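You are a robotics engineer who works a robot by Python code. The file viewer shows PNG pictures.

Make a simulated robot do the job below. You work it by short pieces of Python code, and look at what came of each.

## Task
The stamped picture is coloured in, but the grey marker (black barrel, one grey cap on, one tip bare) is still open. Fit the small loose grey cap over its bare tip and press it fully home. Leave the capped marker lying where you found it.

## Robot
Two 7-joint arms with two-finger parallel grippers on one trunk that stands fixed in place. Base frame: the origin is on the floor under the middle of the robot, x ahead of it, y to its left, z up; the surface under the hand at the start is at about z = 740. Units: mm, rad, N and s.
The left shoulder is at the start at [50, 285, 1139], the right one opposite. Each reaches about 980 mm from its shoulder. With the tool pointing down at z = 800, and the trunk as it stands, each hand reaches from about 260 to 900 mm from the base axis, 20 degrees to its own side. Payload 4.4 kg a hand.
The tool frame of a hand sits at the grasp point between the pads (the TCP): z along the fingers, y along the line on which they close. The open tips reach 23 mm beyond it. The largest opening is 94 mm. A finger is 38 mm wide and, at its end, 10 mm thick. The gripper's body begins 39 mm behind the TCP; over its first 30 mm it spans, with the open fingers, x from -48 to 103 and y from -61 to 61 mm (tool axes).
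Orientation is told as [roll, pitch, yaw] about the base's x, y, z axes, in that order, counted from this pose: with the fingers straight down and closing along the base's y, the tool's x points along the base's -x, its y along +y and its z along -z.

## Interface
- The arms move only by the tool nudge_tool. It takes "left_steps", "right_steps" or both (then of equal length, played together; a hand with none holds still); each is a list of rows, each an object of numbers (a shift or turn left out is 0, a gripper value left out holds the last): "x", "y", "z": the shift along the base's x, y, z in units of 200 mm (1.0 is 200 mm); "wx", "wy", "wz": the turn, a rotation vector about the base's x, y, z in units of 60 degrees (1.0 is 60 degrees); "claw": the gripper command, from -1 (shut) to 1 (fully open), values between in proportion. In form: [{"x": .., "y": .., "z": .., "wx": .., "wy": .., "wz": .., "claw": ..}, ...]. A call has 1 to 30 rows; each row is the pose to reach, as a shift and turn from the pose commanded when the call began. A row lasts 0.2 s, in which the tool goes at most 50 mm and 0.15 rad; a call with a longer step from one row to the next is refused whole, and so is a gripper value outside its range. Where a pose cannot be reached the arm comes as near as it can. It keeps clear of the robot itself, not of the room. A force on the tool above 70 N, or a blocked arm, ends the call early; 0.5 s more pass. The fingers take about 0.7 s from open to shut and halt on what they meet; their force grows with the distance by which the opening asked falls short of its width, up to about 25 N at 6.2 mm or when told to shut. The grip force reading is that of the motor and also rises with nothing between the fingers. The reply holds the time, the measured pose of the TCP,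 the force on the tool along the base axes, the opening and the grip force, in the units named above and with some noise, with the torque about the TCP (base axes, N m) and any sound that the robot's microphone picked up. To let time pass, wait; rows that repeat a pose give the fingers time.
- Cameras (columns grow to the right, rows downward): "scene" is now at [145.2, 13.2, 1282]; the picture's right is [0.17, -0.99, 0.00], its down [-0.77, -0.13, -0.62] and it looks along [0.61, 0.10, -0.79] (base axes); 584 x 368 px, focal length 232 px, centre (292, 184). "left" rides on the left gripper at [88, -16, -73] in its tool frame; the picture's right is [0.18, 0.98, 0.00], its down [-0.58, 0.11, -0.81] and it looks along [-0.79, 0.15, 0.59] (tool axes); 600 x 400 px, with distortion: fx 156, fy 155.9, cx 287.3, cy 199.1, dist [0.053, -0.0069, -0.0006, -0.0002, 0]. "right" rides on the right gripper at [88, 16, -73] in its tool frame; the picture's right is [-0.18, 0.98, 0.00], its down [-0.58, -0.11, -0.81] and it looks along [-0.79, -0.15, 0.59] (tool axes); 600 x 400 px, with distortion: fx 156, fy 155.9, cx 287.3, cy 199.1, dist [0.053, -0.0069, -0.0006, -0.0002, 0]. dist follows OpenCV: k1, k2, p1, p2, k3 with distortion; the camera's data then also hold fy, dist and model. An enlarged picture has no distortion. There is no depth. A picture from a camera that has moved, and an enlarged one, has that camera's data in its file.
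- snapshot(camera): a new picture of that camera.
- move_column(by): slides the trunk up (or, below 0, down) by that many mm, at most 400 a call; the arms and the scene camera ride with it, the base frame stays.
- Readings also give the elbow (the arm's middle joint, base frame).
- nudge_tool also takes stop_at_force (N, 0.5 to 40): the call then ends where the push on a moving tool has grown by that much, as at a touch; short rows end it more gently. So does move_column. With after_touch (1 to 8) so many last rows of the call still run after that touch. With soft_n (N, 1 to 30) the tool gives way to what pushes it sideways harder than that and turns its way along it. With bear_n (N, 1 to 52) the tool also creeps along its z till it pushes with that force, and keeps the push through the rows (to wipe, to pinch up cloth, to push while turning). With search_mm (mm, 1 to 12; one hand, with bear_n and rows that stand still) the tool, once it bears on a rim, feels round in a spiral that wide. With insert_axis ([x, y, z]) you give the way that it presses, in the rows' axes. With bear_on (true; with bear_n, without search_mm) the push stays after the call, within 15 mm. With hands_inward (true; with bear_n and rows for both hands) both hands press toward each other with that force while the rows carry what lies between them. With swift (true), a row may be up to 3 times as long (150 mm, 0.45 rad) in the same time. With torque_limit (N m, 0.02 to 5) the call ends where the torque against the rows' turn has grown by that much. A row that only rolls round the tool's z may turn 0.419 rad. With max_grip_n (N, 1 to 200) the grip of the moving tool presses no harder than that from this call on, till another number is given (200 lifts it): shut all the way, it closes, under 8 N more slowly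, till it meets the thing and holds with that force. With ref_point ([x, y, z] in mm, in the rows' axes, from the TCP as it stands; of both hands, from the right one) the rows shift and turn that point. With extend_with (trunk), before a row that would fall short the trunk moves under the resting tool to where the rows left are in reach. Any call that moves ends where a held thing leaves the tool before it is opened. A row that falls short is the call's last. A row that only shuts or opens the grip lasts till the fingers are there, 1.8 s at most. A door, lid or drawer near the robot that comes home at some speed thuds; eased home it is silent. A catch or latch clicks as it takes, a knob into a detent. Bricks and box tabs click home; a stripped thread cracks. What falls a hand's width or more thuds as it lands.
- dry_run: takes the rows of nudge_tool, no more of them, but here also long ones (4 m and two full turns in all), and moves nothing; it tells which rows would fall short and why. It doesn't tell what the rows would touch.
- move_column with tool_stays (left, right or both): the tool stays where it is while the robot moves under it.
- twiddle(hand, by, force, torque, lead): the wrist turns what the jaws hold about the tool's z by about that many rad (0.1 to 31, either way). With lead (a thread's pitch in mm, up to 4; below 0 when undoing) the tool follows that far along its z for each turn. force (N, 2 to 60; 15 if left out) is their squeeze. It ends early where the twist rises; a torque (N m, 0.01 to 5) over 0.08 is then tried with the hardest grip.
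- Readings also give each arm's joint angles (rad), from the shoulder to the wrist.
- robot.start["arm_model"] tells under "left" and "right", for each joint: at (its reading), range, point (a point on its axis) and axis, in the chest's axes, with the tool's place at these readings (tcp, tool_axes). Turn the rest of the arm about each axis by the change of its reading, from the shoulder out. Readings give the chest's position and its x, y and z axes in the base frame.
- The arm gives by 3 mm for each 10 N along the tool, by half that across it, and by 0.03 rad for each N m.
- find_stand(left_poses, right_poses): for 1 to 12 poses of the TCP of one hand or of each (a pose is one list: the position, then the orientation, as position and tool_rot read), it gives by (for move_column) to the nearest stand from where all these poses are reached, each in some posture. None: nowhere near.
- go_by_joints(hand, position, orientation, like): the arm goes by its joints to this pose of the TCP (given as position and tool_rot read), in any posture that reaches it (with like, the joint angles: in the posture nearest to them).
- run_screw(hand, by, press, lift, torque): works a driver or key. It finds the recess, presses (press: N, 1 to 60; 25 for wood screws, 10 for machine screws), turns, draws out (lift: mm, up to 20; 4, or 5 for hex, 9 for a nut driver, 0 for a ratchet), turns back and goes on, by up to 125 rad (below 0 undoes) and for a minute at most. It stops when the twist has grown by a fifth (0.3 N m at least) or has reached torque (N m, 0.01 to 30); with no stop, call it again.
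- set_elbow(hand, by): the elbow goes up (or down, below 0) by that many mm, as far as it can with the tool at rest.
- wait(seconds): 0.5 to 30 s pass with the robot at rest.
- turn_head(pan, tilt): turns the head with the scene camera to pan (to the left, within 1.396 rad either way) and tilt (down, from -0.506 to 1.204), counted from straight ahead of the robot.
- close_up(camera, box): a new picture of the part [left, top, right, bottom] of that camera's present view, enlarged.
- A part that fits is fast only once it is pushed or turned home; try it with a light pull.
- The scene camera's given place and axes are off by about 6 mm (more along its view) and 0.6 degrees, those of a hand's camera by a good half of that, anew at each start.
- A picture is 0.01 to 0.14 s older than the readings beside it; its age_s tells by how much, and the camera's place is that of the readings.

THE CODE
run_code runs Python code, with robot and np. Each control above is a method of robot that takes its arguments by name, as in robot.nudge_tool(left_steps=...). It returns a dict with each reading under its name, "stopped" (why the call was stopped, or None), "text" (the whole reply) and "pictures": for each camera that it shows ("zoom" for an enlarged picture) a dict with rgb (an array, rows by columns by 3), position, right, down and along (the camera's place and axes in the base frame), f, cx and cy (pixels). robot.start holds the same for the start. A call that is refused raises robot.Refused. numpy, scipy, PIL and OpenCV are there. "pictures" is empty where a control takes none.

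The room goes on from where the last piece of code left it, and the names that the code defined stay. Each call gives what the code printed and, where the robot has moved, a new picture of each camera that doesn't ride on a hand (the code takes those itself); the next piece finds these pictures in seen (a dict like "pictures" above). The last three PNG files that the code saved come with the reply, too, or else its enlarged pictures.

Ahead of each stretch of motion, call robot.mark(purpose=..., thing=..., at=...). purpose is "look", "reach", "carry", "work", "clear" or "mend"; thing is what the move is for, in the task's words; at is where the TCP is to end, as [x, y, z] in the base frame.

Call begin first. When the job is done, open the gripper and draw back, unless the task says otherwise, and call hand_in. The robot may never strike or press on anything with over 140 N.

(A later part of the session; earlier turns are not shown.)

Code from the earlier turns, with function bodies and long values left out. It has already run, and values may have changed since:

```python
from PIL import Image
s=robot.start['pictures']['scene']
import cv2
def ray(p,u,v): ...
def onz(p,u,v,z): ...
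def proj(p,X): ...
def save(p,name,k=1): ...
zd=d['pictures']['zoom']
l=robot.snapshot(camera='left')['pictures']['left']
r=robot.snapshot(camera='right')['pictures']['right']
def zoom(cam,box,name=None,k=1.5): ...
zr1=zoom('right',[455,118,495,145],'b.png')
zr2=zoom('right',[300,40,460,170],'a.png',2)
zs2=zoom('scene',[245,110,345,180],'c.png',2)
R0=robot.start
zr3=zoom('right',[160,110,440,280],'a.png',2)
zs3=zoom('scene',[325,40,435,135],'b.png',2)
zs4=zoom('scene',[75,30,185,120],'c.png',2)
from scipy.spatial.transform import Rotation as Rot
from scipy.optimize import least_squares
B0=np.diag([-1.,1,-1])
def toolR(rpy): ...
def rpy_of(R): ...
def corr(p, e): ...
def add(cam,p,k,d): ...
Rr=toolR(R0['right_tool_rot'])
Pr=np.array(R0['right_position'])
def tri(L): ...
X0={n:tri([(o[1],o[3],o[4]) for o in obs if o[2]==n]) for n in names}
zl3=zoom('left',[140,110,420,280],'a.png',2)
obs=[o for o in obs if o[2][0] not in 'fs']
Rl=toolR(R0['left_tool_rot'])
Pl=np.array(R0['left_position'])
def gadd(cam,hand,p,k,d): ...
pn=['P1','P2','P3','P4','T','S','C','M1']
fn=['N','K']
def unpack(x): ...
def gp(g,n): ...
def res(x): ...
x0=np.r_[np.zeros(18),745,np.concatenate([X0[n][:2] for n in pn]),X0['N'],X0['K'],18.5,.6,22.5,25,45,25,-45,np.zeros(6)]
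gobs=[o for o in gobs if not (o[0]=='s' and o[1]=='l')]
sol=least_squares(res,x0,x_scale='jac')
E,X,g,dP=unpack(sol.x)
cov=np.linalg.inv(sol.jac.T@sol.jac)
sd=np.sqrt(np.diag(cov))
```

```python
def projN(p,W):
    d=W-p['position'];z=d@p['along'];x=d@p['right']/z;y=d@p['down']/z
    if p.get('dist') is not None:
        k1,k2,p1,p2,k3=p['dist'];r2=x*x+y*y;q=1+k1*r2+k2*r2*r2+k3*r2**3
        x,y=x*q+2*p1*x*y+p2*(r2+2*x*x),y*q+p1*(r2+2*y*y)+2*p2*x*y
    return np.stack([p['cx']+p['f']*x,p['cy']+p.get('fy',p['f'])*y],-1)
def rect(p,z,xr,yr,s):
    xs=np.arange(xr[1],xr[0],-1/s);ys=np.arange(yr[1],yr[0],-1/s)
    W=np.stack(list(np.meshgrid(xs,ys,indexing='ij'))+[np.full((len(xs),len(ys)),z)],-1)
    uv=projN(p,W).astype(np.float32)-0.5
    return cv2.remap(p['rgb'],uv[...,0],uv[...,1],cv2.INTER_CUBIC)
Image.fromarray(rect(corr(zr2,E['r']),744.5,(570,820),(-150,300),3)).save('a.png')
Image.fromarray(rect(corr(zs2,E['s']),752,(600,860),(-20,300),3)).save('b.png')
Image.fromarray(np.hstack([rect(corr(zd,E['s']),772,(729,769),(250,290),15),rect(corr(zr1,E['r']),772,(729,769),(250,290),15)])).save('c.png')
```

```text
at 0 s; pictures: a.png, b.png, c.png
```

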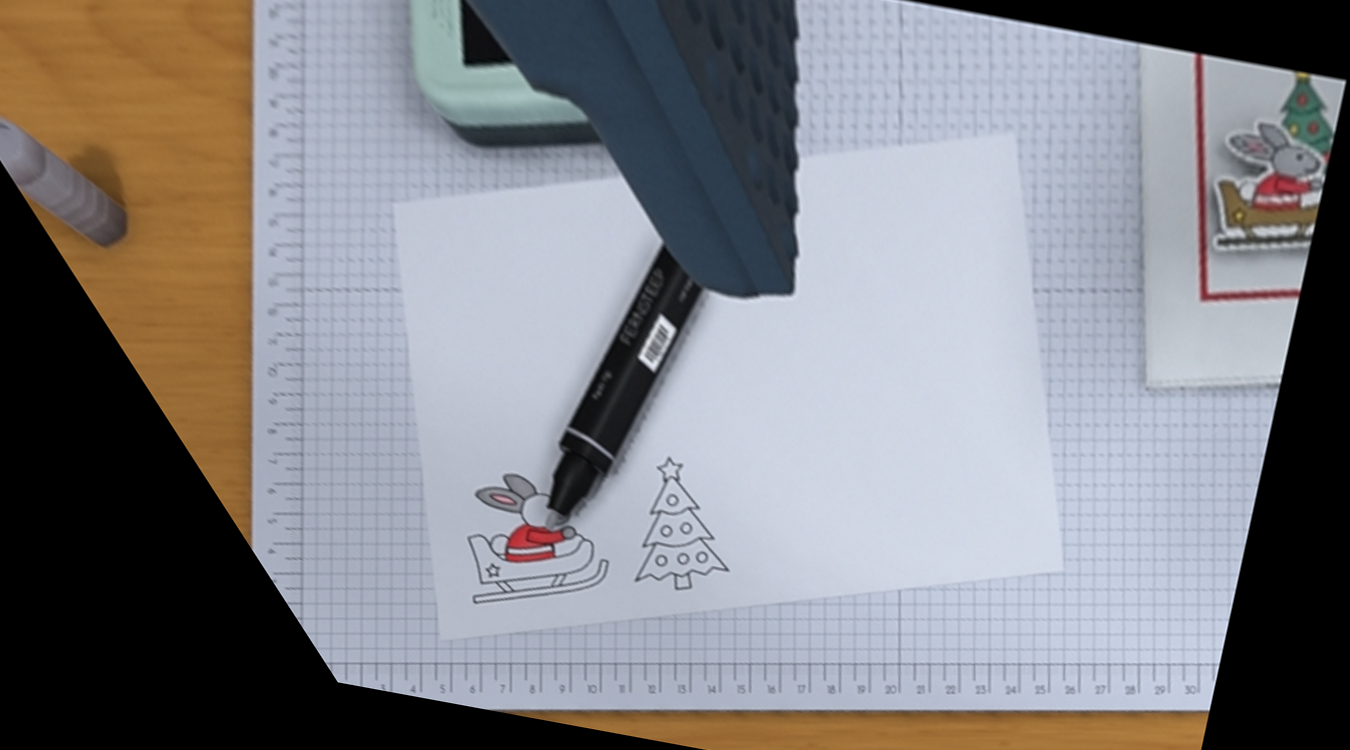

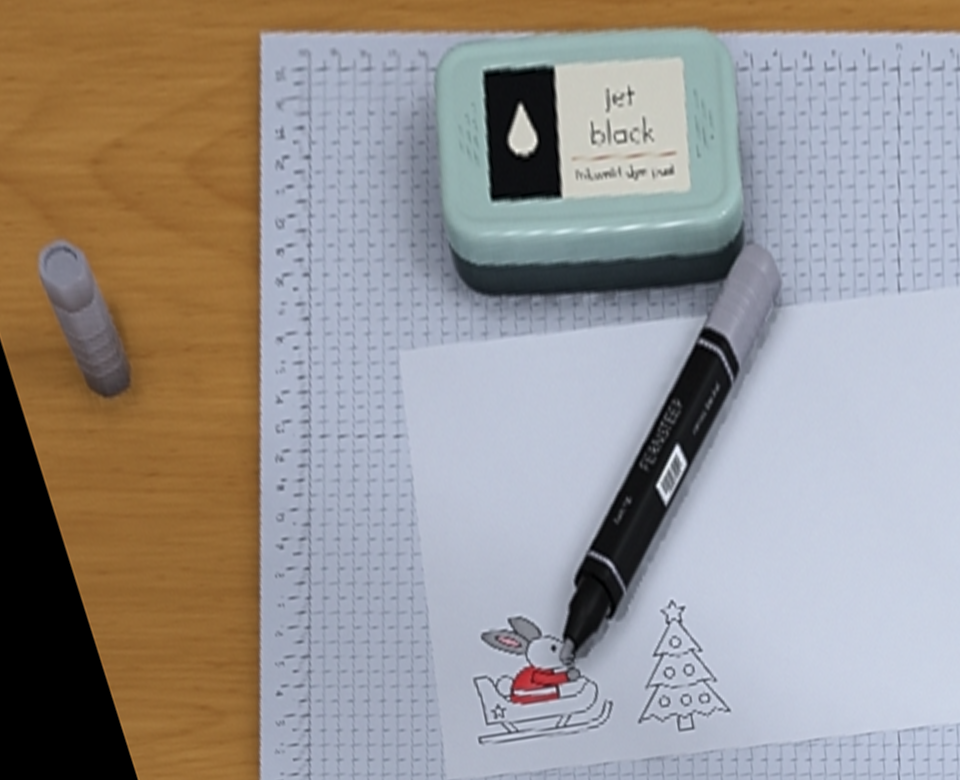

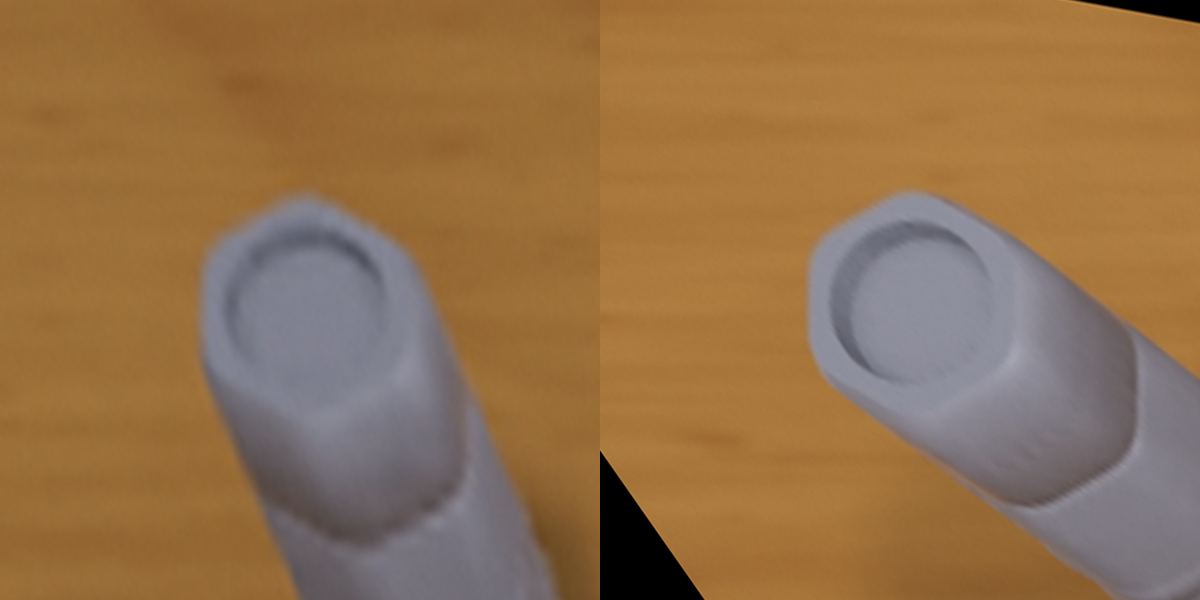

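```python
def Rz(d): return Rot.from_euler('z',d,degrees=True).as_matrix()
def Rx(d): return Rot.from_euler('x',d,degrees=True).as_matrix()
cmd={'l':[Pl.copy(),toolR([0,0,0])],'r':[Pr.copy(),toolR([0,0,0])]}
def row(h,P,R,claw=None):
    d=(np.array(P)-cmd[h][0])/200; w=Rot.from_matrix(R@cmd[h][1].T).as_rotvec()/np.radians(60)
    o=dict(x=d[0],y=d[1],z=d[2],wx=w[0],wy=w[1],wz=w[2])
    if claw is not None:o['claw']=claw
    return {k:float(v) for k,v in o.items()}
def assembly(J,phi,th,gap):
    RR=Rz(phi)@Rx(th)@Rz(-90)@B0; RL=Rz(phi)@Rx(th-90)@B0
    u=RR[:,0]
    return J-RR@np.array([56,0,15.5]),RR,J+u*(31+gap),RL
GR=np.array([713,75.2,767.5]);RGR=Rz(-26.25)@B0
GL=np.array([749.5,269.5,771]);RGL=B0
for J,phi,th in [((680,130,860),20,30),((680,130,860),30,20),((680,130,860),0,30)]:
    J=np.array(J,float)
    a1=assembly(J,phi,th,40);a2=assembly(J,phi,th,-10)
    L=[row('l',GL+[0,0,60],RGL),row('l',GL,RGL,-.65),row('l',GL+[0,0,50],RGL),row('l',a1[2],a1[3]),row('l',a2[2],a2[3])]
    Rw=[row('r',GR+[0,0,60],RGR),row('r',GR,RGR,-.62),row('r',GR+[0,0,50],RGR),row('r',a1[0],a1[1]),row('r',a2[0],a2[1])]
    o=robot.dry_run(left_steps=L,right_steps=Rw);print(J,phi,th,o)
```

```text
[680. 130. 860.] 20 30 {'stopped': None, 'text': 'every row is in reach', 'every row is in reach': '', 'pictures': {}}
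[680. 130. 860.] 30 20 {'stopped': None, 'text': 'every row is in reach', 'every row is in reach': '', 'pictures': {}}
[680. 130. 860.] 0 30 {'stopped': None, 'text': 'every row is in reach', 'every row is in reach': '', 'pictures': {}}
at 0 s; pictures: scene
```

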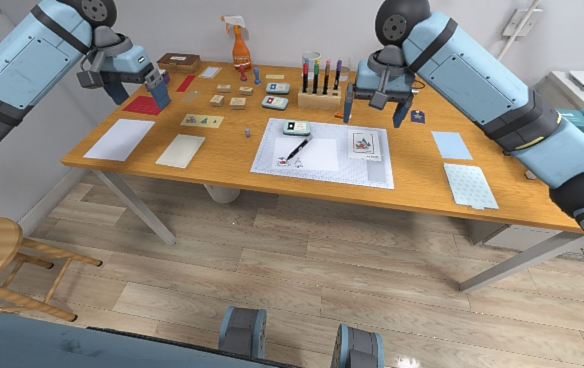

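```python
def claw_of(w): return w/47.-1
def ease(t): return t*t*(3-2*t)
def bez(pts,s):
    pts=[np.array(p,float) for p in pts]
    while len(pts)>1: pts=[(1-s)*a+s*b for a,b in zip(pts[:-1],pts[1:])]
    return pts[0]
def slerp(Ra,Rb,s): return Rot.from_rotvec(s*Rot.from_matrix(Rb@Ra.T).as_rotvec()).as_matrix()@Ra
def path(h,pts,R,n,claw=None,rwin=(0,1)):
    out=[]
    for i in range(1,n+1):
        t=i/n;s=ease(t);sr=ease(np.clip((t-rwin[0])/(rwin[1]-rwin[0]),0,1))
        out.append((bez([cmd[h][0]]+list(pts),s),slerp(cmd[h][1],R,sr),claw))
    return out
def steps(h,pl):
    pp=[tuple(cmd[h])]+pl
    return max(np.linalg.norm(b[0]-a[0]) for a,b in zip(pp,pp[1:])),max(Rot.from_matrix(b[1]@a[1].T).magnitude() for a,b in zip(pp,pp[1:]))
def go(l=None,r=None,**kw):
    global last
    if l: kw['left_steps']=[row('l',*q) for q in l]
    if r: kw['right_steps']=[row('r',*q) for q in r]
    o=robot.nudge_tool(**kw);last=o
    for h,n,pl in (('l','left',l),('r','right',r)):
        if pl:
            if o['stopped'] is None and 'bear_n' not in kw: cmd[h]=[np.array(pl[-1][0]),pl[-1][1]]
            else: cmd[h]=[np.array(o[n+'_position']),toolR(o[n+'_tool_rot'])]
    print(o['text']);return o
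HL=GL+[0,0,45];HR=GR+[0,0,45]
pl=path('l',[HL+[0,0,80],HL],RGL,14,claw_of(44));pr=path('r',[HR+[0,0,80],HR],RGR,14,claw_of(44))
print(steps('l',pl),steps('r',pr))
robot.mark(purpose='reach',thing='small loose grey cap (left hand) and grey marker (right hand)',at=[float(v) for v in GL])
o1=go(pl,pr)
l1=robot.snapshot(camera='left')['pictures']['left'];r1=robot.snapshot(camera='right')['pictures']['right']
save(l1,'a.png',2);save(r1,'b.png',2)
```

```text
(np.float64(40.27344653075538), 0.0) (np.float64(35.493906564825), 0.048753457421780354)
clock: 3.2
left_position: [749.4, 268.3, 817.6]
left_tool_rot: [0.0, 0.002, 0.0]
left_force: [0.3, 0.0, -0.1]
left_wrist_torque: [-0.02, -0.01, 0.03]
left_gripper_width: 43.9
left_finger_force: 0.1
left_joint angles: [1.112, 0.468, -1.107, 1.108, 1.1, -1.599, 0.539]
left_elbow: [397.2, 457.3, 980.4]
right_position: [714.3, 75.9, 811.9]
right_tool_rot: [-0.006, -0.001, -0.455]
right_force: [1.1, -0.9, 0.7]
right_wrist_torque: [0.03, -0.02, 0.01]
right_gripper_width: 43.7
right_finger_force: 0.1
right_joint angles: [1.236, -0.115, -1.353, 0.78, 1.154, -1.513, 1.328]
right_elbow: [444.8, -217.5, 1006.2]
left joints allow a turn about the tool's z of: [3.491, -3.316]
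right joints allow a turn about the tool's z of: [1.745, -4.363]
trunk travel left (down, up): [-218.0, 345.0]
chest position: [-0.2, 0.8, 1138.2]
chest axes: [[1.0, 0.0, 0.0001], [0.0, 1.0, 0.0001], [-0.0001, -0.0001, 1.0]]
head pan, tilt: [0.169, 0.904]
at 3 s; pictures: scene, a.png, b.png
```

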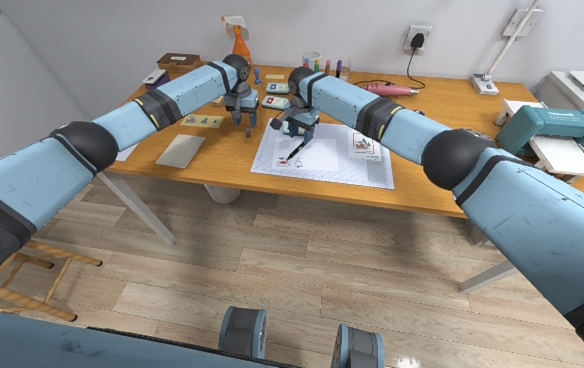

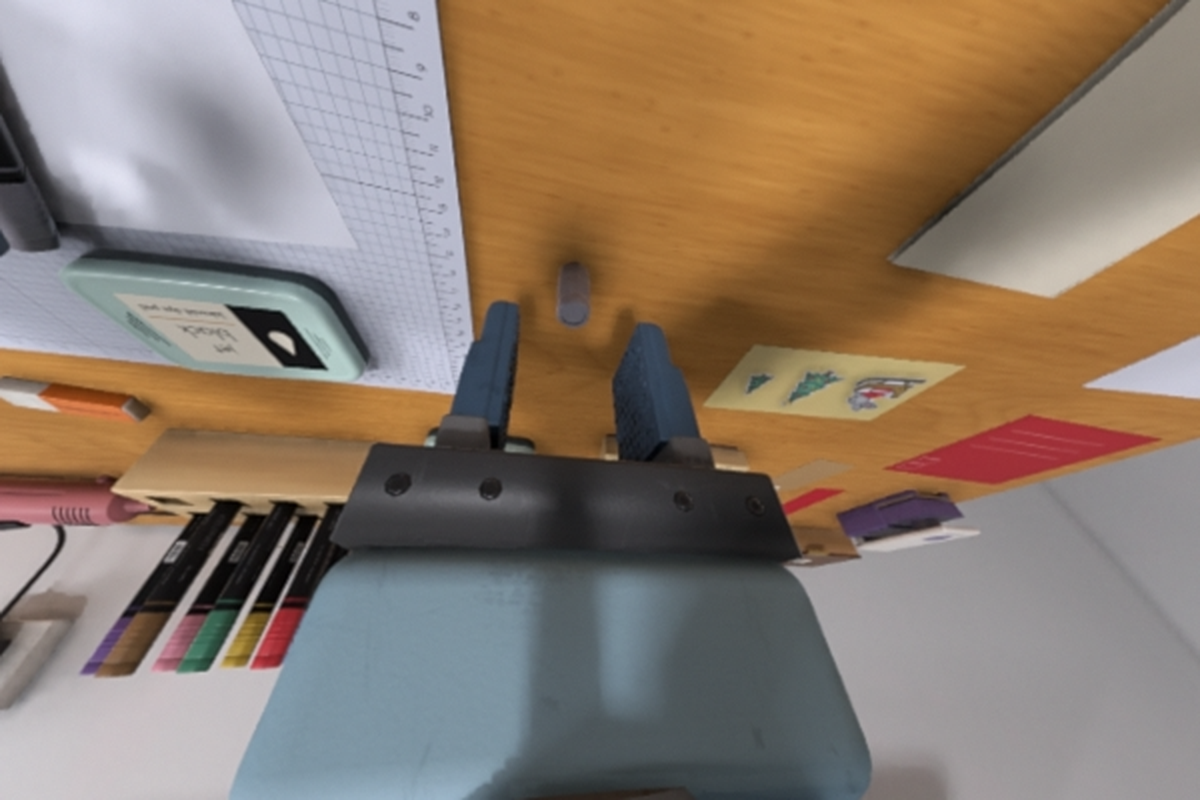

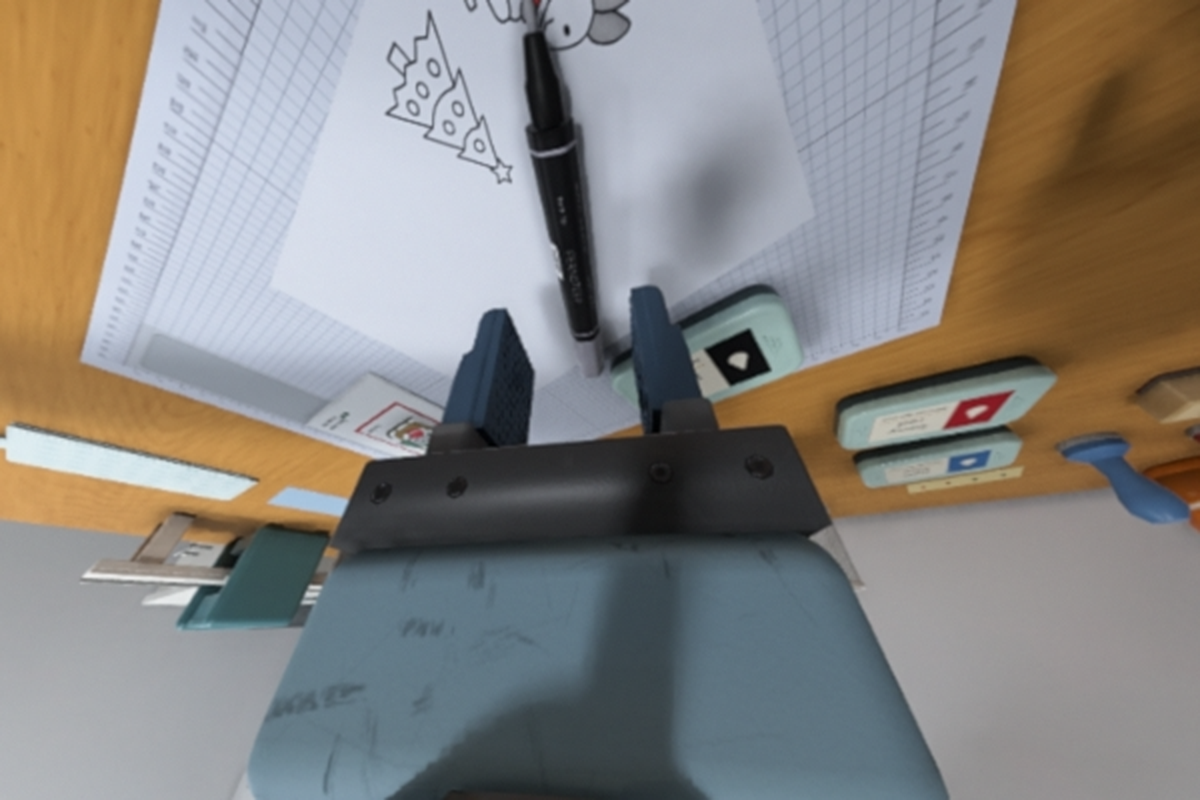

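```python
zl5=zoom('left',[237,120,337,190],'a.png',2)
zr5=zoom('right',[190,0,340,100],'b.png',2)
zr6=zoom('right',[225,110,365,200],'c.png',2)
for h,n,p in (('l','left',l1),('r','right',r1)):
    print(toolR(o1[n+'_tool_rot']).T@(p['position']-o1[n+'_position']), cmd[h][1].T@(p['position']-cmd[h][0]))
for n in X: print(n,proj(corr(r1,E['r']),X[n])*2,proj(corr(l1,E['l']),X[n])*2)
```

```text
[ 88.241 -16.9   -70.624] [ 88.2 -18.1 -72.4]
[ 89.502  15.63  -73.385] [ 88.769  16.991 -72.6  ]
P1 [ 572.234 -473.039] [5689.814 9485.747]
P2 [269.466 282.567] [5370888.28 3002515.88]
P3 [508.537 405.46 ] [-192.797  201.974]
P4 [812.421 212.242] [359.034 246.016]
T [502.179 169.787] [ -7.335 -44.558]
S [ 573.395 -188.606] [453.54 235.73]
C [479.663 143.086] [438.051 287.012]
M1 [-2.353e+08  1.095e+09] [ 6453.005 47340.726]
N [524.711  -8.572] [641.124 463.492]
K [1344.399   -0.16 ] [576.432 314.53 ]
at 3 s; pictures: a.png, b.png, c.png
```

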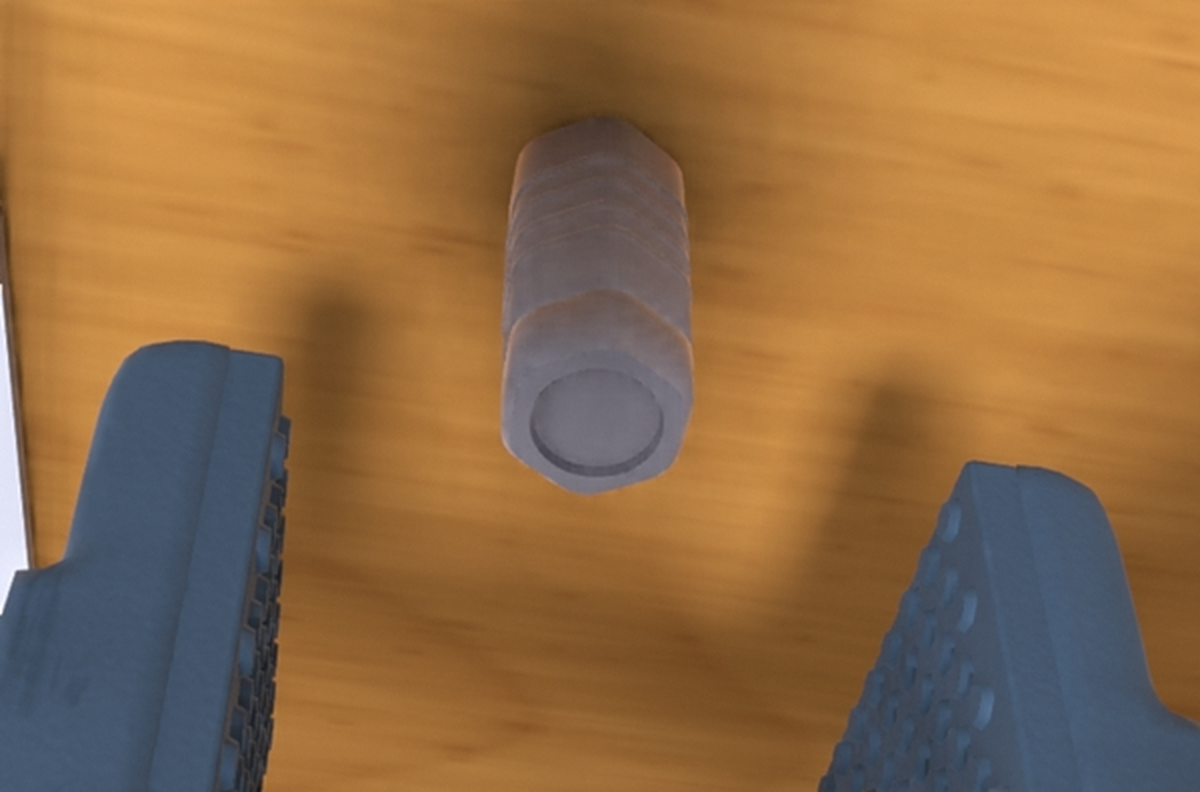

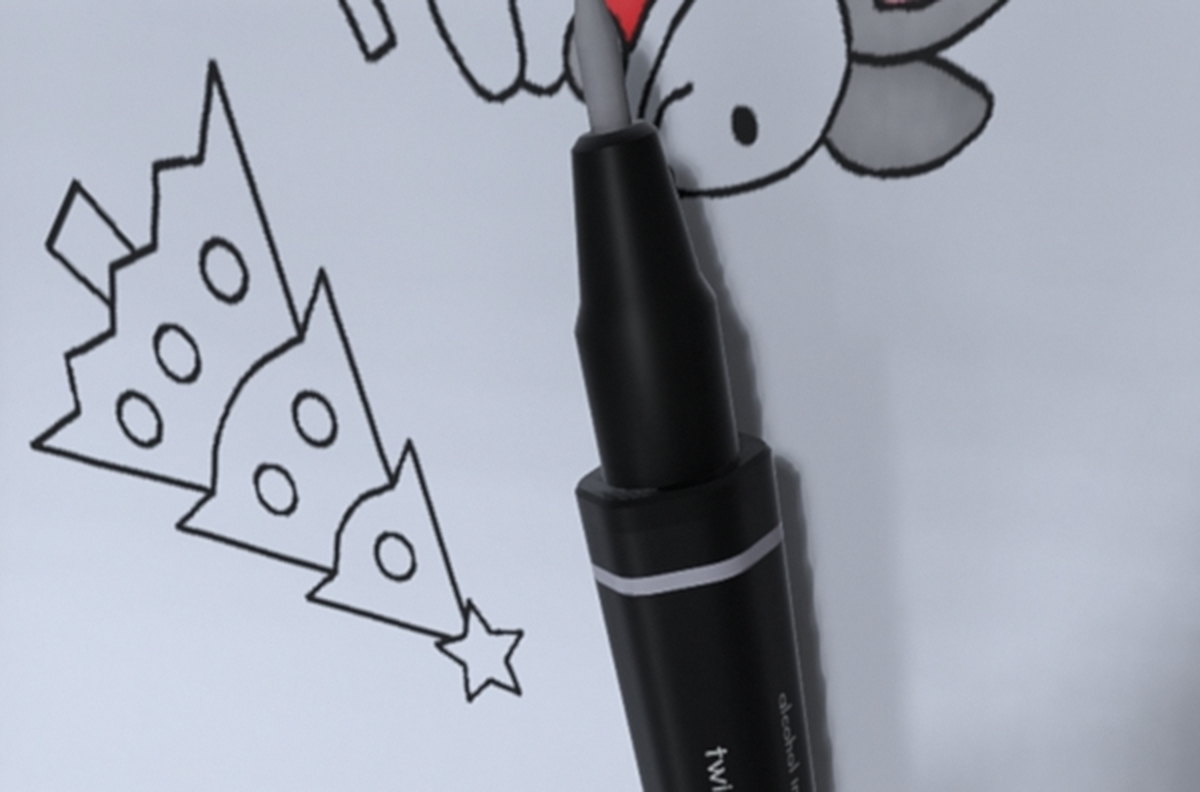

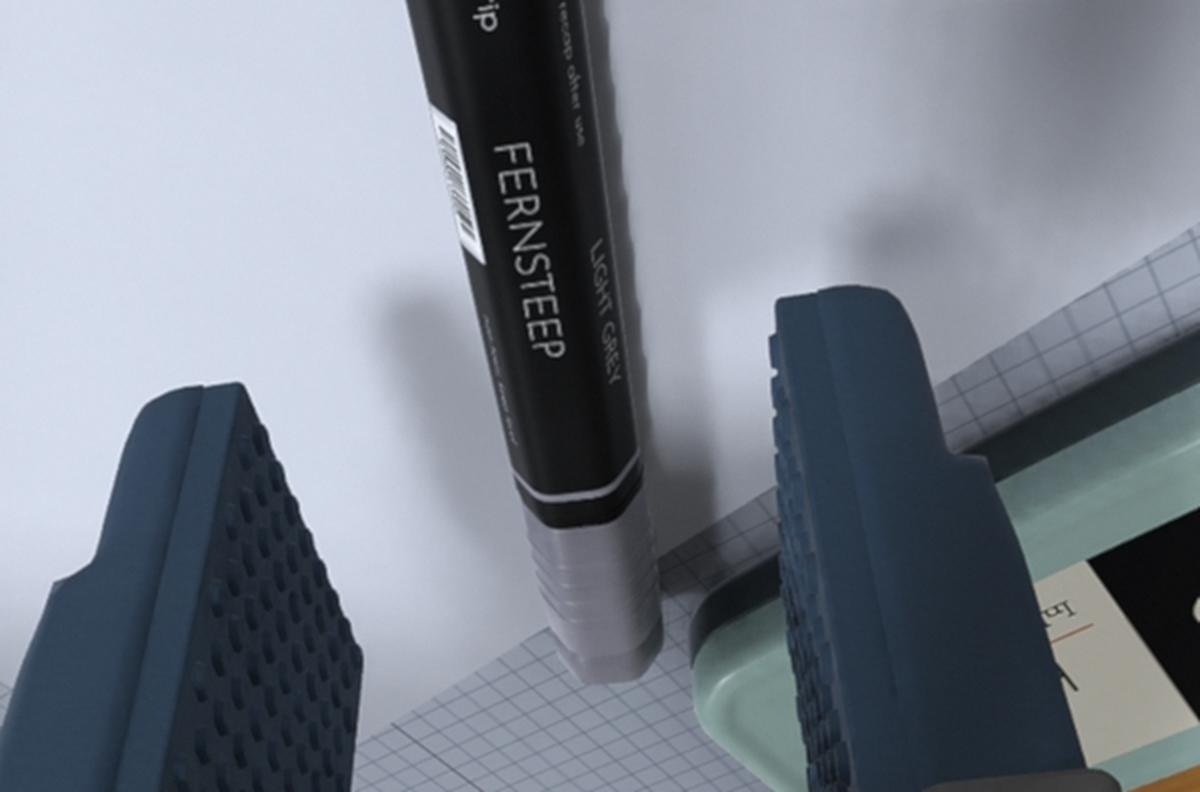

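```python
add('r',zr5,2,dict(T=(484,654),C=(395,557)))
add('r',r1,2,dict(P2=(270,286),P4=(815,215)))
add('l',l1,2,dict(P4=(357,249)))
add('l',zl5,2,dict(K=(596,423)))
def res2(x):
    E,X,g,dP=unpack(x);r=[]
    for cam,p,n,u,v in obs:
        q=corr(p,E[cam]);D=(X[n]-q['position'])@q['along']
        r+=list((proj(q,X[n])-[u,v])/np.hypot(0.6,0.3*p['f']/D))
    for cam,h,p,n,u,v in gobs:
        W=(Pl+dP['l']+Rl@gp(g,n)) if h=='l' else (Pr+dP['r']+Rr@gp(g,n))
        r+=list((proj(corr(p,E[cam]),W)-[u,v])/(1.5 if n[0]=='f' else 0.7))
    r+=list(E['s']/[4,4,7,.007,.007,.007])+list(E['l']/[2.2,2.2,3.5,.004,.004,.004])+list(E['r']/[2.2,2.2,3.5,.004,.004,.004])
    r+=[(g[0]-18.5)/1.5,(g[1]-.6)/.5,(g[2]-22.5)/.7]+list((dP['l']-[-.1,.5,-.5])/.4)+list((dP['r']-[-.1,.8,-2])/.4)
    return np.array(r)
sol=least_squares(res2,sol.x,x_scale='jac');E,X,g,dP=unpack(sol.x)
sd=np.sqrt(np.diag(np.linalg.inv(sol.jac.T@sol.jac)))
print(sol.cost,len(sol.fun),np.abs(sol.fun).max());print({k:v.round(4) for k,v in E.items()});print({k:v.round(1) for k,v in X.items()});print(g.round(1),dP, sd[18:21])
zp=X['T'][2];za=zp+7.7
q5=corr(zr5,E['r']);q6=corr(zr6,E['r']);ql=corr(zl5,E['l'])
for nm,q,a_,b_ in [('cone',q5,(572,152),(656,130)),('neck',q5,(575,332),(716,298)),('ring',q5,(593,567),(781,532)),('shoulder',q5,(576,488),(769,446)),('ring2',q6,(512,468),(639,451))]:
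    A=onz(q,a_[0]/2,a_[1]/2,za);Bq=onz(q,b_[0]/2,b_[1]/2,za);print(nm,(A+Bq)/2,np.linalg.norm(A-Bq))
print('cap base near corner',onz(ql,604/2,115/2,740),onz(ql,518/2,155/2,740),onz(ql,683/2,168/2,740))
```

```text
20.963755090562437 149 2.2188326992815455
{'s': array([ 3.035,  8.875, -8.165,  0.005, -0.001,  0.01 ]), 'l': array([ 1.177, -2.885, -2.237, -0.001, -0.002, -0.   ]), 'r': array([-0.757,  1.464,  0.814, -0.003,  0.002, -0.   ])}
{'P1': array([607.3, 152.9, 744.1]), 'P2': array([629.9, -53.9, 744.1]), 'P3': array([776.1, -37.8, 744.1]), 'P4': array([752.7, 169.2, 744.1]), 'T': array([663.9,  76.9, 744.1]), 'S': array([630.3, 136. , 744.1]), 'C': array([653.8,  76.2, 744.1]), 'M1': array([583.9, 217.2, 744.1]), 'N': array([640.5, 112.7, 751.1]), 'K': array([748.8, 268.7, 772.5])}
[ 18.5   0.8  22.3  26.   39.4  21.6 -48.2] {'l': array([ 0.234,  0.539, -0.769]), 'r': array([-0.231,  0.611, -1.67 ])} [0.859 0.552 0.431]
cone [646.45  110.134 751.766] 6.1013835043963445
neck [654.486 105.989 751.766] 11.01846505009215
ring [667.544  99.182 751.766] 16.30533650509057
shoulder [662.602 101.743 751.766] 16.145682212968143
ring2 [738.271  62.5   751.766] 16.447305426383977
cap base near corner [741.457 267.935 740.   ] [746.567 261.109 740.   ] [745.098 275.819 740.   ]
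at 3 s; pictures: none, as the robot has not moved
```

```python
GR=np.array([712.3,75.9,768.3]);RGR=Rz(-27.4)@B0
GL=np.array([748.9,268.7,769.5])
pl=path('l',[GL],RGL,5,claw_of(44));pr=path('r',[GR],RGR,5,claw_of(44))
pl+=[(GL,RGL,-1)]*2;pr+=[(GR,RGR,-1)]*2
o2=go(pl,pr)
zl6=zoom('left',[237,140,337,230],'a.png',2)
r2=robot.snapshot(camera='right')['pictures']['right']
zr7=zoom('right',[170,10,390,220],'b.png',2)
zs5=zoom('scene',[225,100,335,175],'c.png',2)
```

```text
clock: 5.5
left_position: [749.0, 268.9, 768.9]
left_tool_rot: [0.0, 0.002, 0.002]
left_force: [-0.1, 0.6, -0.7]
left_mean force: [-0.01, 0.16, -0.45]
left_wrist_torque: [0.0, 0.0, -0.01]
left_gripper_width: 14.6
left_finger_force: 25.4
left_joint angles: [1.072, 0.449, -1.133, 1.052, 1.084, -1.52, 0.518]
left_elbow: [393.6, 449.5, 959.1]
right_position: [713.9, 77.3, 767.5]
right_tool_rot: [-0.006, -0.002, -0.475]
right_force: [0.0, 0.2, 0.7]
right_mean force: [-0.22, 0.37, -0.01]
right_wrist_torque: [0.02, 0.02, 0.0]
right_gripper_width: 16.0
right_finger_force: 25.2
right_joint angles: [1.187, -0.148, -1.36, 0.698, 1.122, -1.45, 1.309]
right_elbow: [437.1, -201.6, 990.1]
left joints allow a turn about the tool's z of: [3.491, -2.618]
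right joints allow a turn about the tool's z of: [1.745, -4.363]
trunk travel left (down, up): [-218.0, 345.0]
chest position: [-0.2, 0.9, 1138.4]
chest axes: [[1.0, 0.0, 0.0], [0.0, 1.0, 0.0], [0.0, 0.0, 1.0]]
head pan, tilt: [0.169, 0.904]
at 6 s; pictures: scene, a.png, b.png, c.png
```

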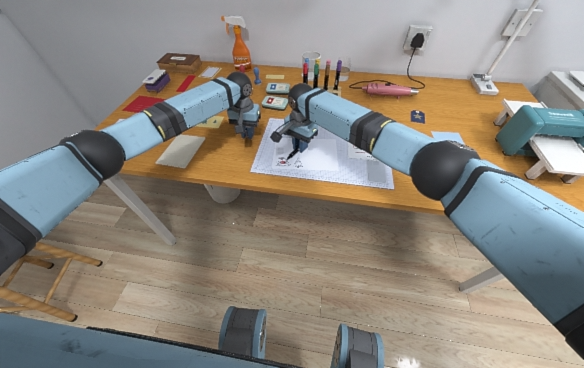

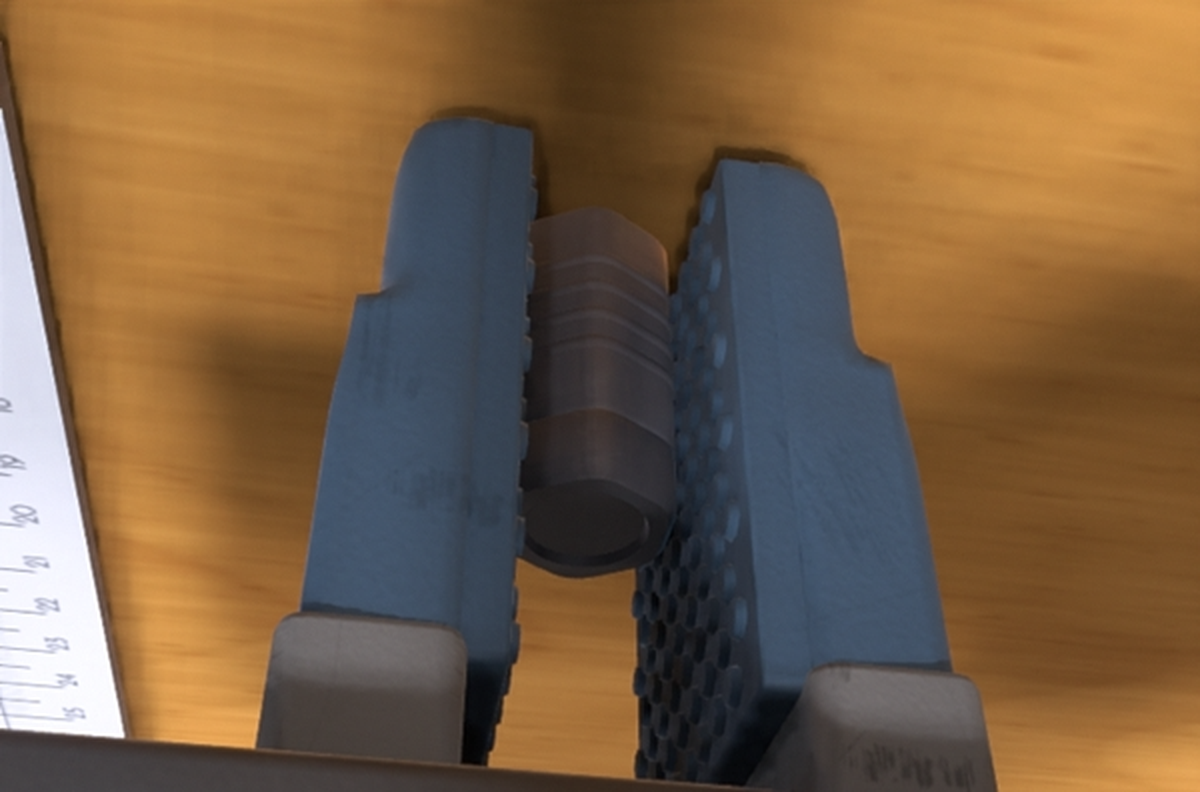

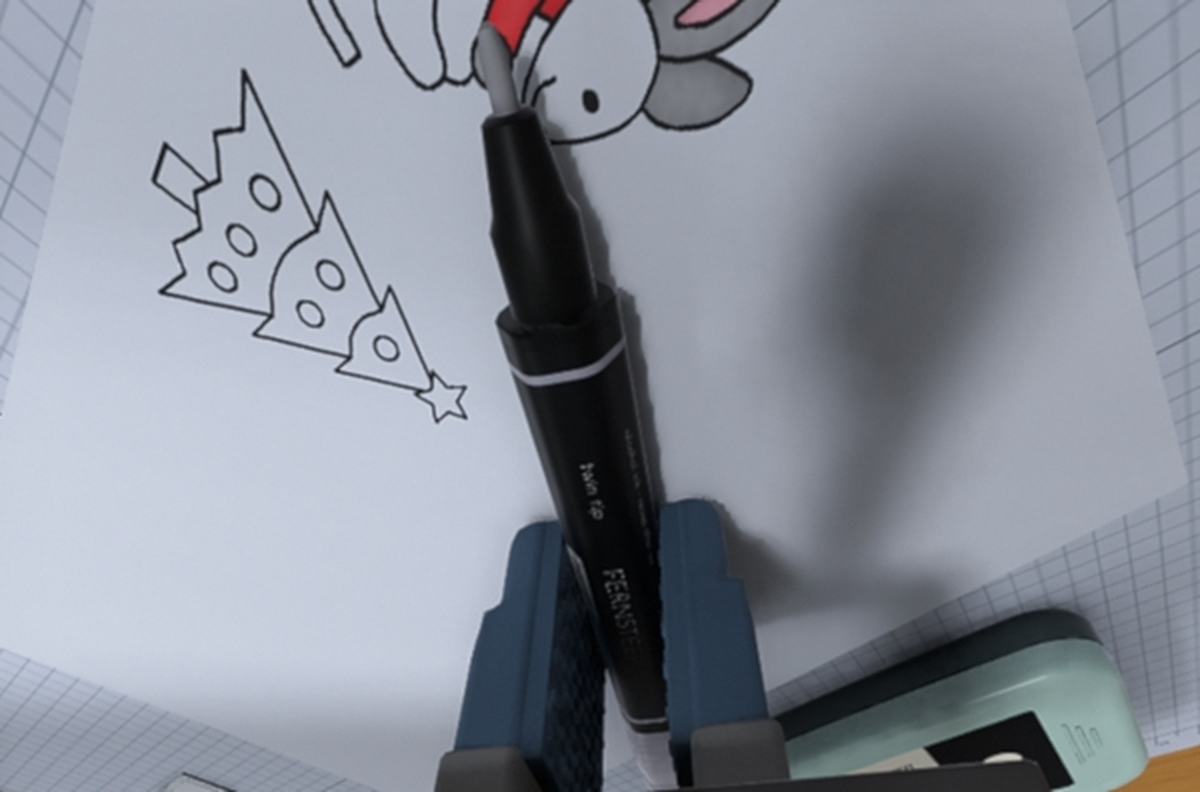

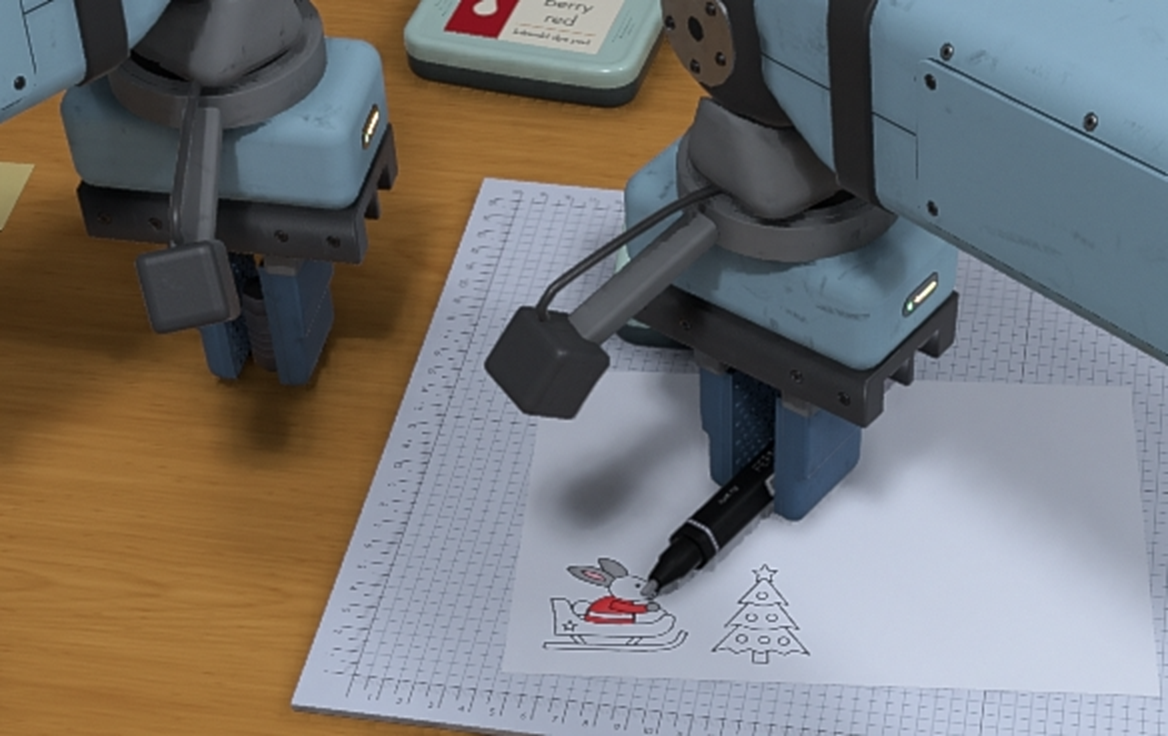

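```python
SH=np.array([56.5,0,17.]);MO=np.array([0,0,29.])
J=np.array([680,135,855.]);phi,th=20,30
RR=Rz(phi)@Rx(th)@Rz(-90)@B0; RL=Rz(phi)@Rx(th-90)@B0;u=RR[:,0]
AR=J-RR@SH;AL=J+35*u-RL@MO
pl=path('l',[GL+[0,0,80],AL+50*u,AL],RL,16,None,(0.15,0.97));pr=path('r',[GR+[0,0,70],AR],RR,16,None,(0.2,0.97))
print(steps('l',pl),steps('r',pr),AR,AL)
def box(x,y,z): return np.array(np.meshgrid(np.linspace(*x,8),np.linspace(*y,8),np.linspace(*z,6))).reshape(3,-1).T
def hand(sg): return np.vstack([box((-48,48),(-61,61),(-110,-39)),box((73,106),(sg*16-18,sg*16+18),(-100,-56)),box((-19,19),(-22,22),(-39,23))])
mk=box((-68,82),(-8,8),(9,25))
from scipy.spatial.distance import cdist
dm=[];zm=[]
for a_,b_ in zip(pl,pr):
    A=a_[0]+np.vstack([hand(-1),box((-8,8),(-8,8),(0,29))])@a_[1].T;Bq=b_[0]+np.vstack([hand(1),mk])@b_[1].T
    dm.append(cdist(A,Bq).min());zm.append((A[:,2].min(),Bq[:,2].min()))
print(np.round(dm),np.round(zm).T)
o=robot.dry_run(left_steps=[row('l',*q) for q in pl],right_steps=[row('r',*q) for q in pr]);print(o['text'])
if min(dm)>8 and 'every row' in o['text'] and steps('l',pl)[1]<.15:
    robot.mark(purpose='carry',thing="grey cap to the grey marker's bare tip",at=[float(v) for v in AL])
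    o3=go(pl,pr)
    zl7=zoom('left',[207,90,367,230],'a.png',2)
    zr8=zoom('right',[170,0,390,220],'b.png',2)
    c_=proj(corr(o3['pictures'].get('scene',s),E['s']),J+20*u)
    zs6=zoom('scene',[c_[0]-35,c_[1]-22,c_[0]+35,c_[1]+22],'c.png',2)
```

```text
(np.float64(21.024814072904597), 0.12475073448622716) (np.float64(8.75363077674151), 0.10956088230229508) [699.642  81.033 841.472] [661.043 187.083 887.   ]
[56. 56. 55. 54. 54. 55. 43. 38. 40. 44. 42. 31. 23. 16. 11.  9.] [[743. 751. 762. 776. 792. 808. 823. 837. 847. 854. 859. 860. 860. 859. 855. 854.]
 [745. 749. 756. 763. 770. 776. 781. 785. 787. 788. 788. 788. 787. 786. 786. 786.]]
every row is in reach
clock: 9.0
left_position: [660.0, 187.9, 887.3]
left_tool_rot: [-1.046, -0.003, 0.348]
left_force: [0.8, -0.7, 0.4]
left_wrist_torque: [0.06, 0.0, 0.02]
left_gripper_width: 14.6
left_finger_force: 25.0
left_joint angles: [0.668, 0.621, -0.646, 1.641, 1.531, -1.002, 0.817]
left_elbow: [280.5, 520.6, 877.6]
right_position: [701.0, 81.4, 839.4]
right_tool_rot: [0.003, 0.523, -1.221]
right_force: [0.3, 0.3, 0.4]
right_wrist_torque: [-0.02, 0.01, -0.01]
right_gripper_width: 16.0
right_finger_force: 25.0
right_joint angles: [1.101, -0.017, -1.031, 0.909, 1.347, -1.447, 1.974]
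right_elbow: [428.2, -259.2, 954.4]
left joints allow a turn about the tool's z of: [3.665, -2.094]
right joints allow a turn about the tool's z of: [1.047, -4.887]
trunk travel left (down, up): [-218.0, 345.0]
chest position: [-0.2, 0.9, 1137.9]
chest axes: [[1.0, 0.0, 0.0], [0.0, 1.0, 0.0], [0.0, 0.0, 1.0]]
head pan, tilt: [0.169, 0.904]
at 9 s; pictures: scene, a.png, b.png, c.png
```

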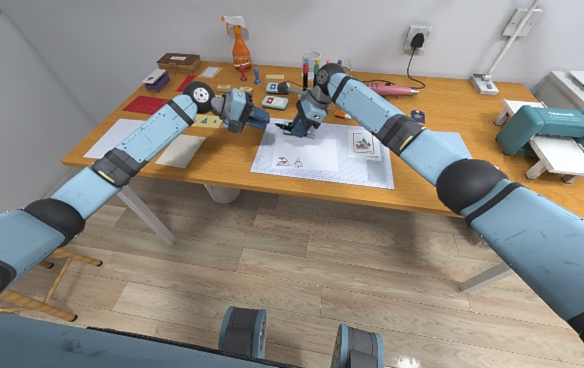

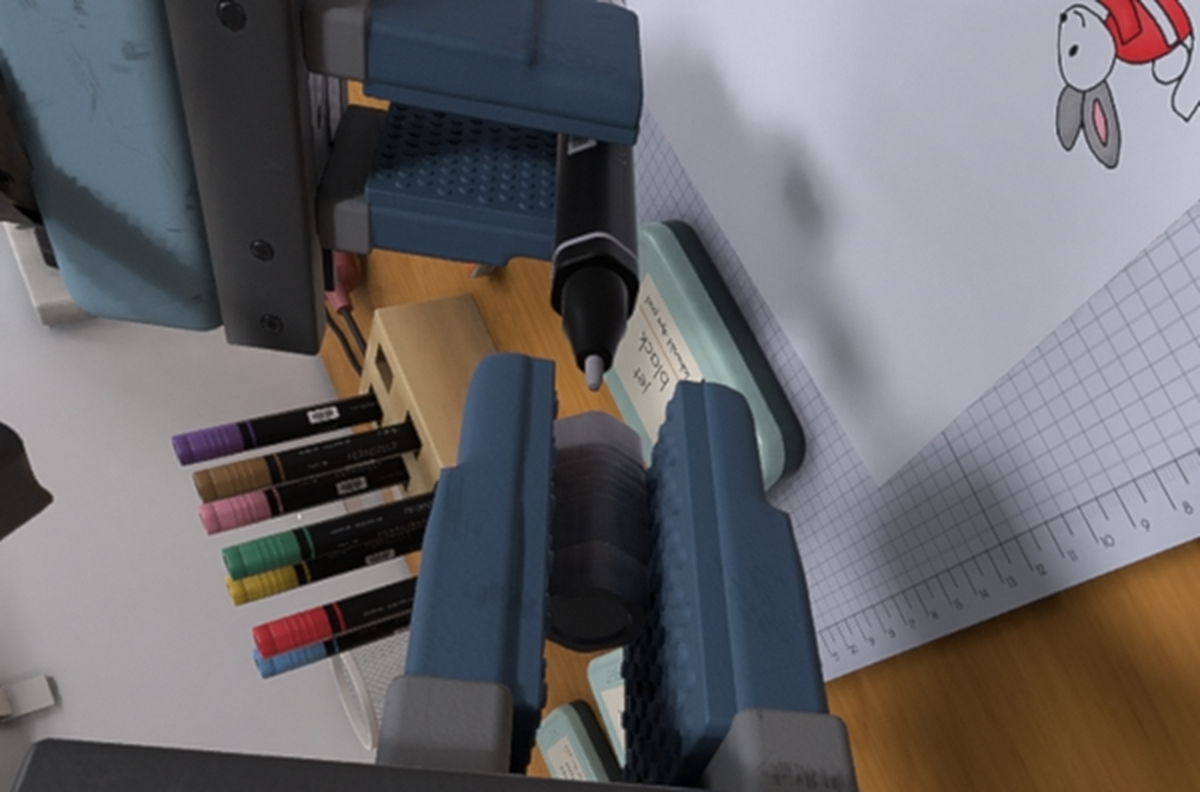

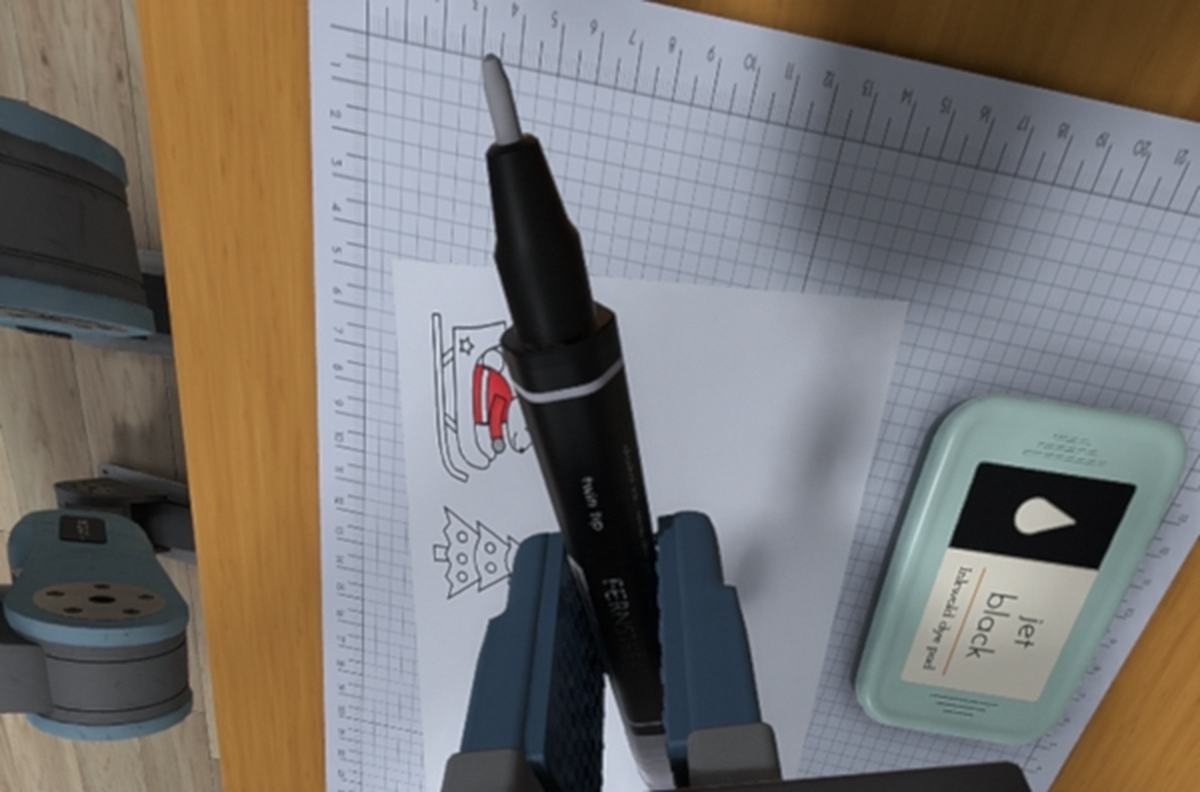

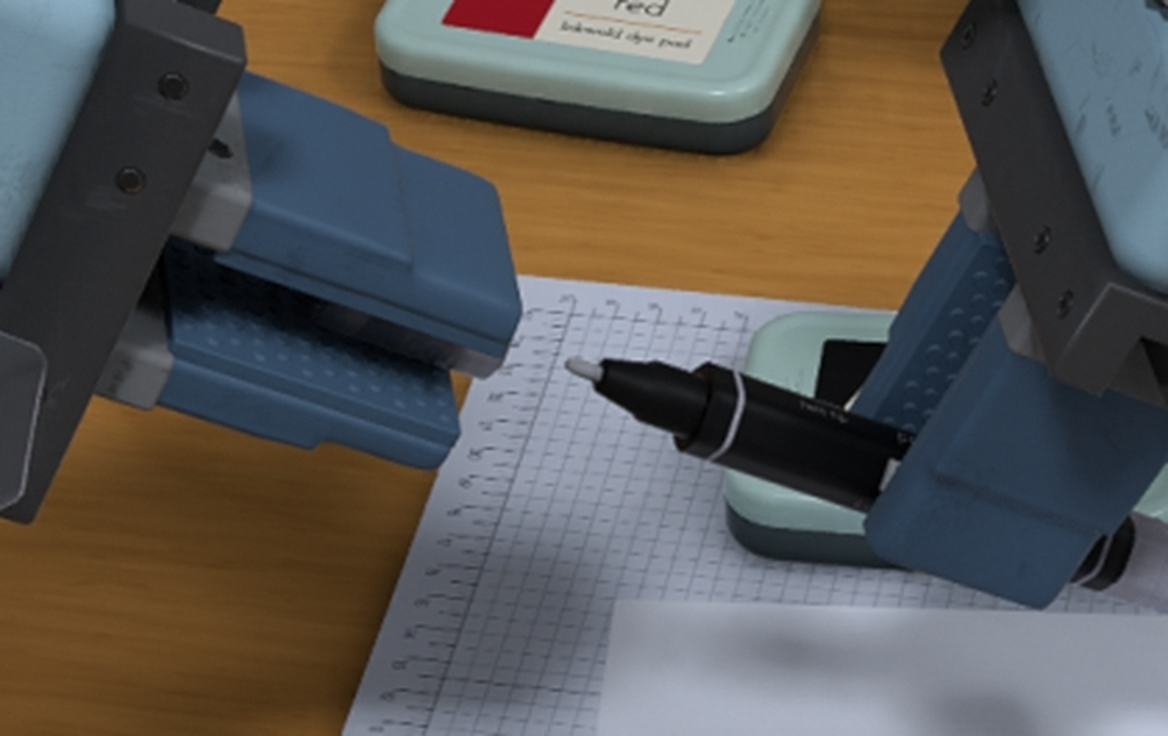

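```python
def bright(p,name,k=2,gam=0.6):
    im=(255*(p['rgb']/255.)**gam).astype(np.uint8)
    Image.fromarray(im).resize((int(im.shape[1]*k),int(im.shape[0]*k)),Image.LANCZOS).save(name)
zl8=zoom('left',[250,125,325,210]);bright(zl8,'a.png')
r3=robot.snapshot(camera='right')['pictures']['right'];bright(r3,'b.png')
c_=proj(corr(s,E['s']),J+25*u)
zs7=zoom('scene',[c_[0]-17,c_[1]-11,c_[0]+17,c_[1]+11]);bright(zs7,'c.png')
def camC(p): 
    U,_,Vt=np.linalg.svd(np.array([p['right'],p['down'],p['along']]).T);return U@Vt
# hand-eye from the start fit
HE={}
for h,p,P_,R_ in (('l',l,Pl+dP['l'],Rl),('r',r,Pr+dP['r'],Rr)):
    HE[h]=(R_.T@(p['position']-P_),R_.T@camC(p))
def tool_of(h,p):
    R_=camC(p)@HE[h][1].T;return p['position']-R_@HE[h][0],R_
TL=tool_of('l',zl7);TR=tool_of('r',zr8);print(TL[0],rpy_of(TL[1]),AL,rpy_of(RL));print(TR[0],rpy_of(TR[1]),AR,rpy_of(RR))
Nn=tri([(corr(zl7,E['l']),594/2,387/2),(corr(zr8,E['r']),491/2,58/2)])
print('nib in left tool',TL[1].T@(Nn-TL[0]),'in right tool',TR[1].T@(Nn-TR[0]),proj(corr(zs6,E['s']),Nn)*2)
```

```text
[661.317 188.222 886.76 ] [-1.05  -0.002  0.351] [661.043 187.083 887.   ] [-1.047  0.     0.349]
[700.405  80.212 839.881] [ 0.004  0.522 -1.22 ] [699.642  81.033 841.472] [ 0.     0.524 -1.222]
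nib in left tool [-0.357  0.178 42.613] in right tool [80.332  0.757 16.743] [570.444 362.238]
at 9 s; pictures: a.png, b.png, c.png
```

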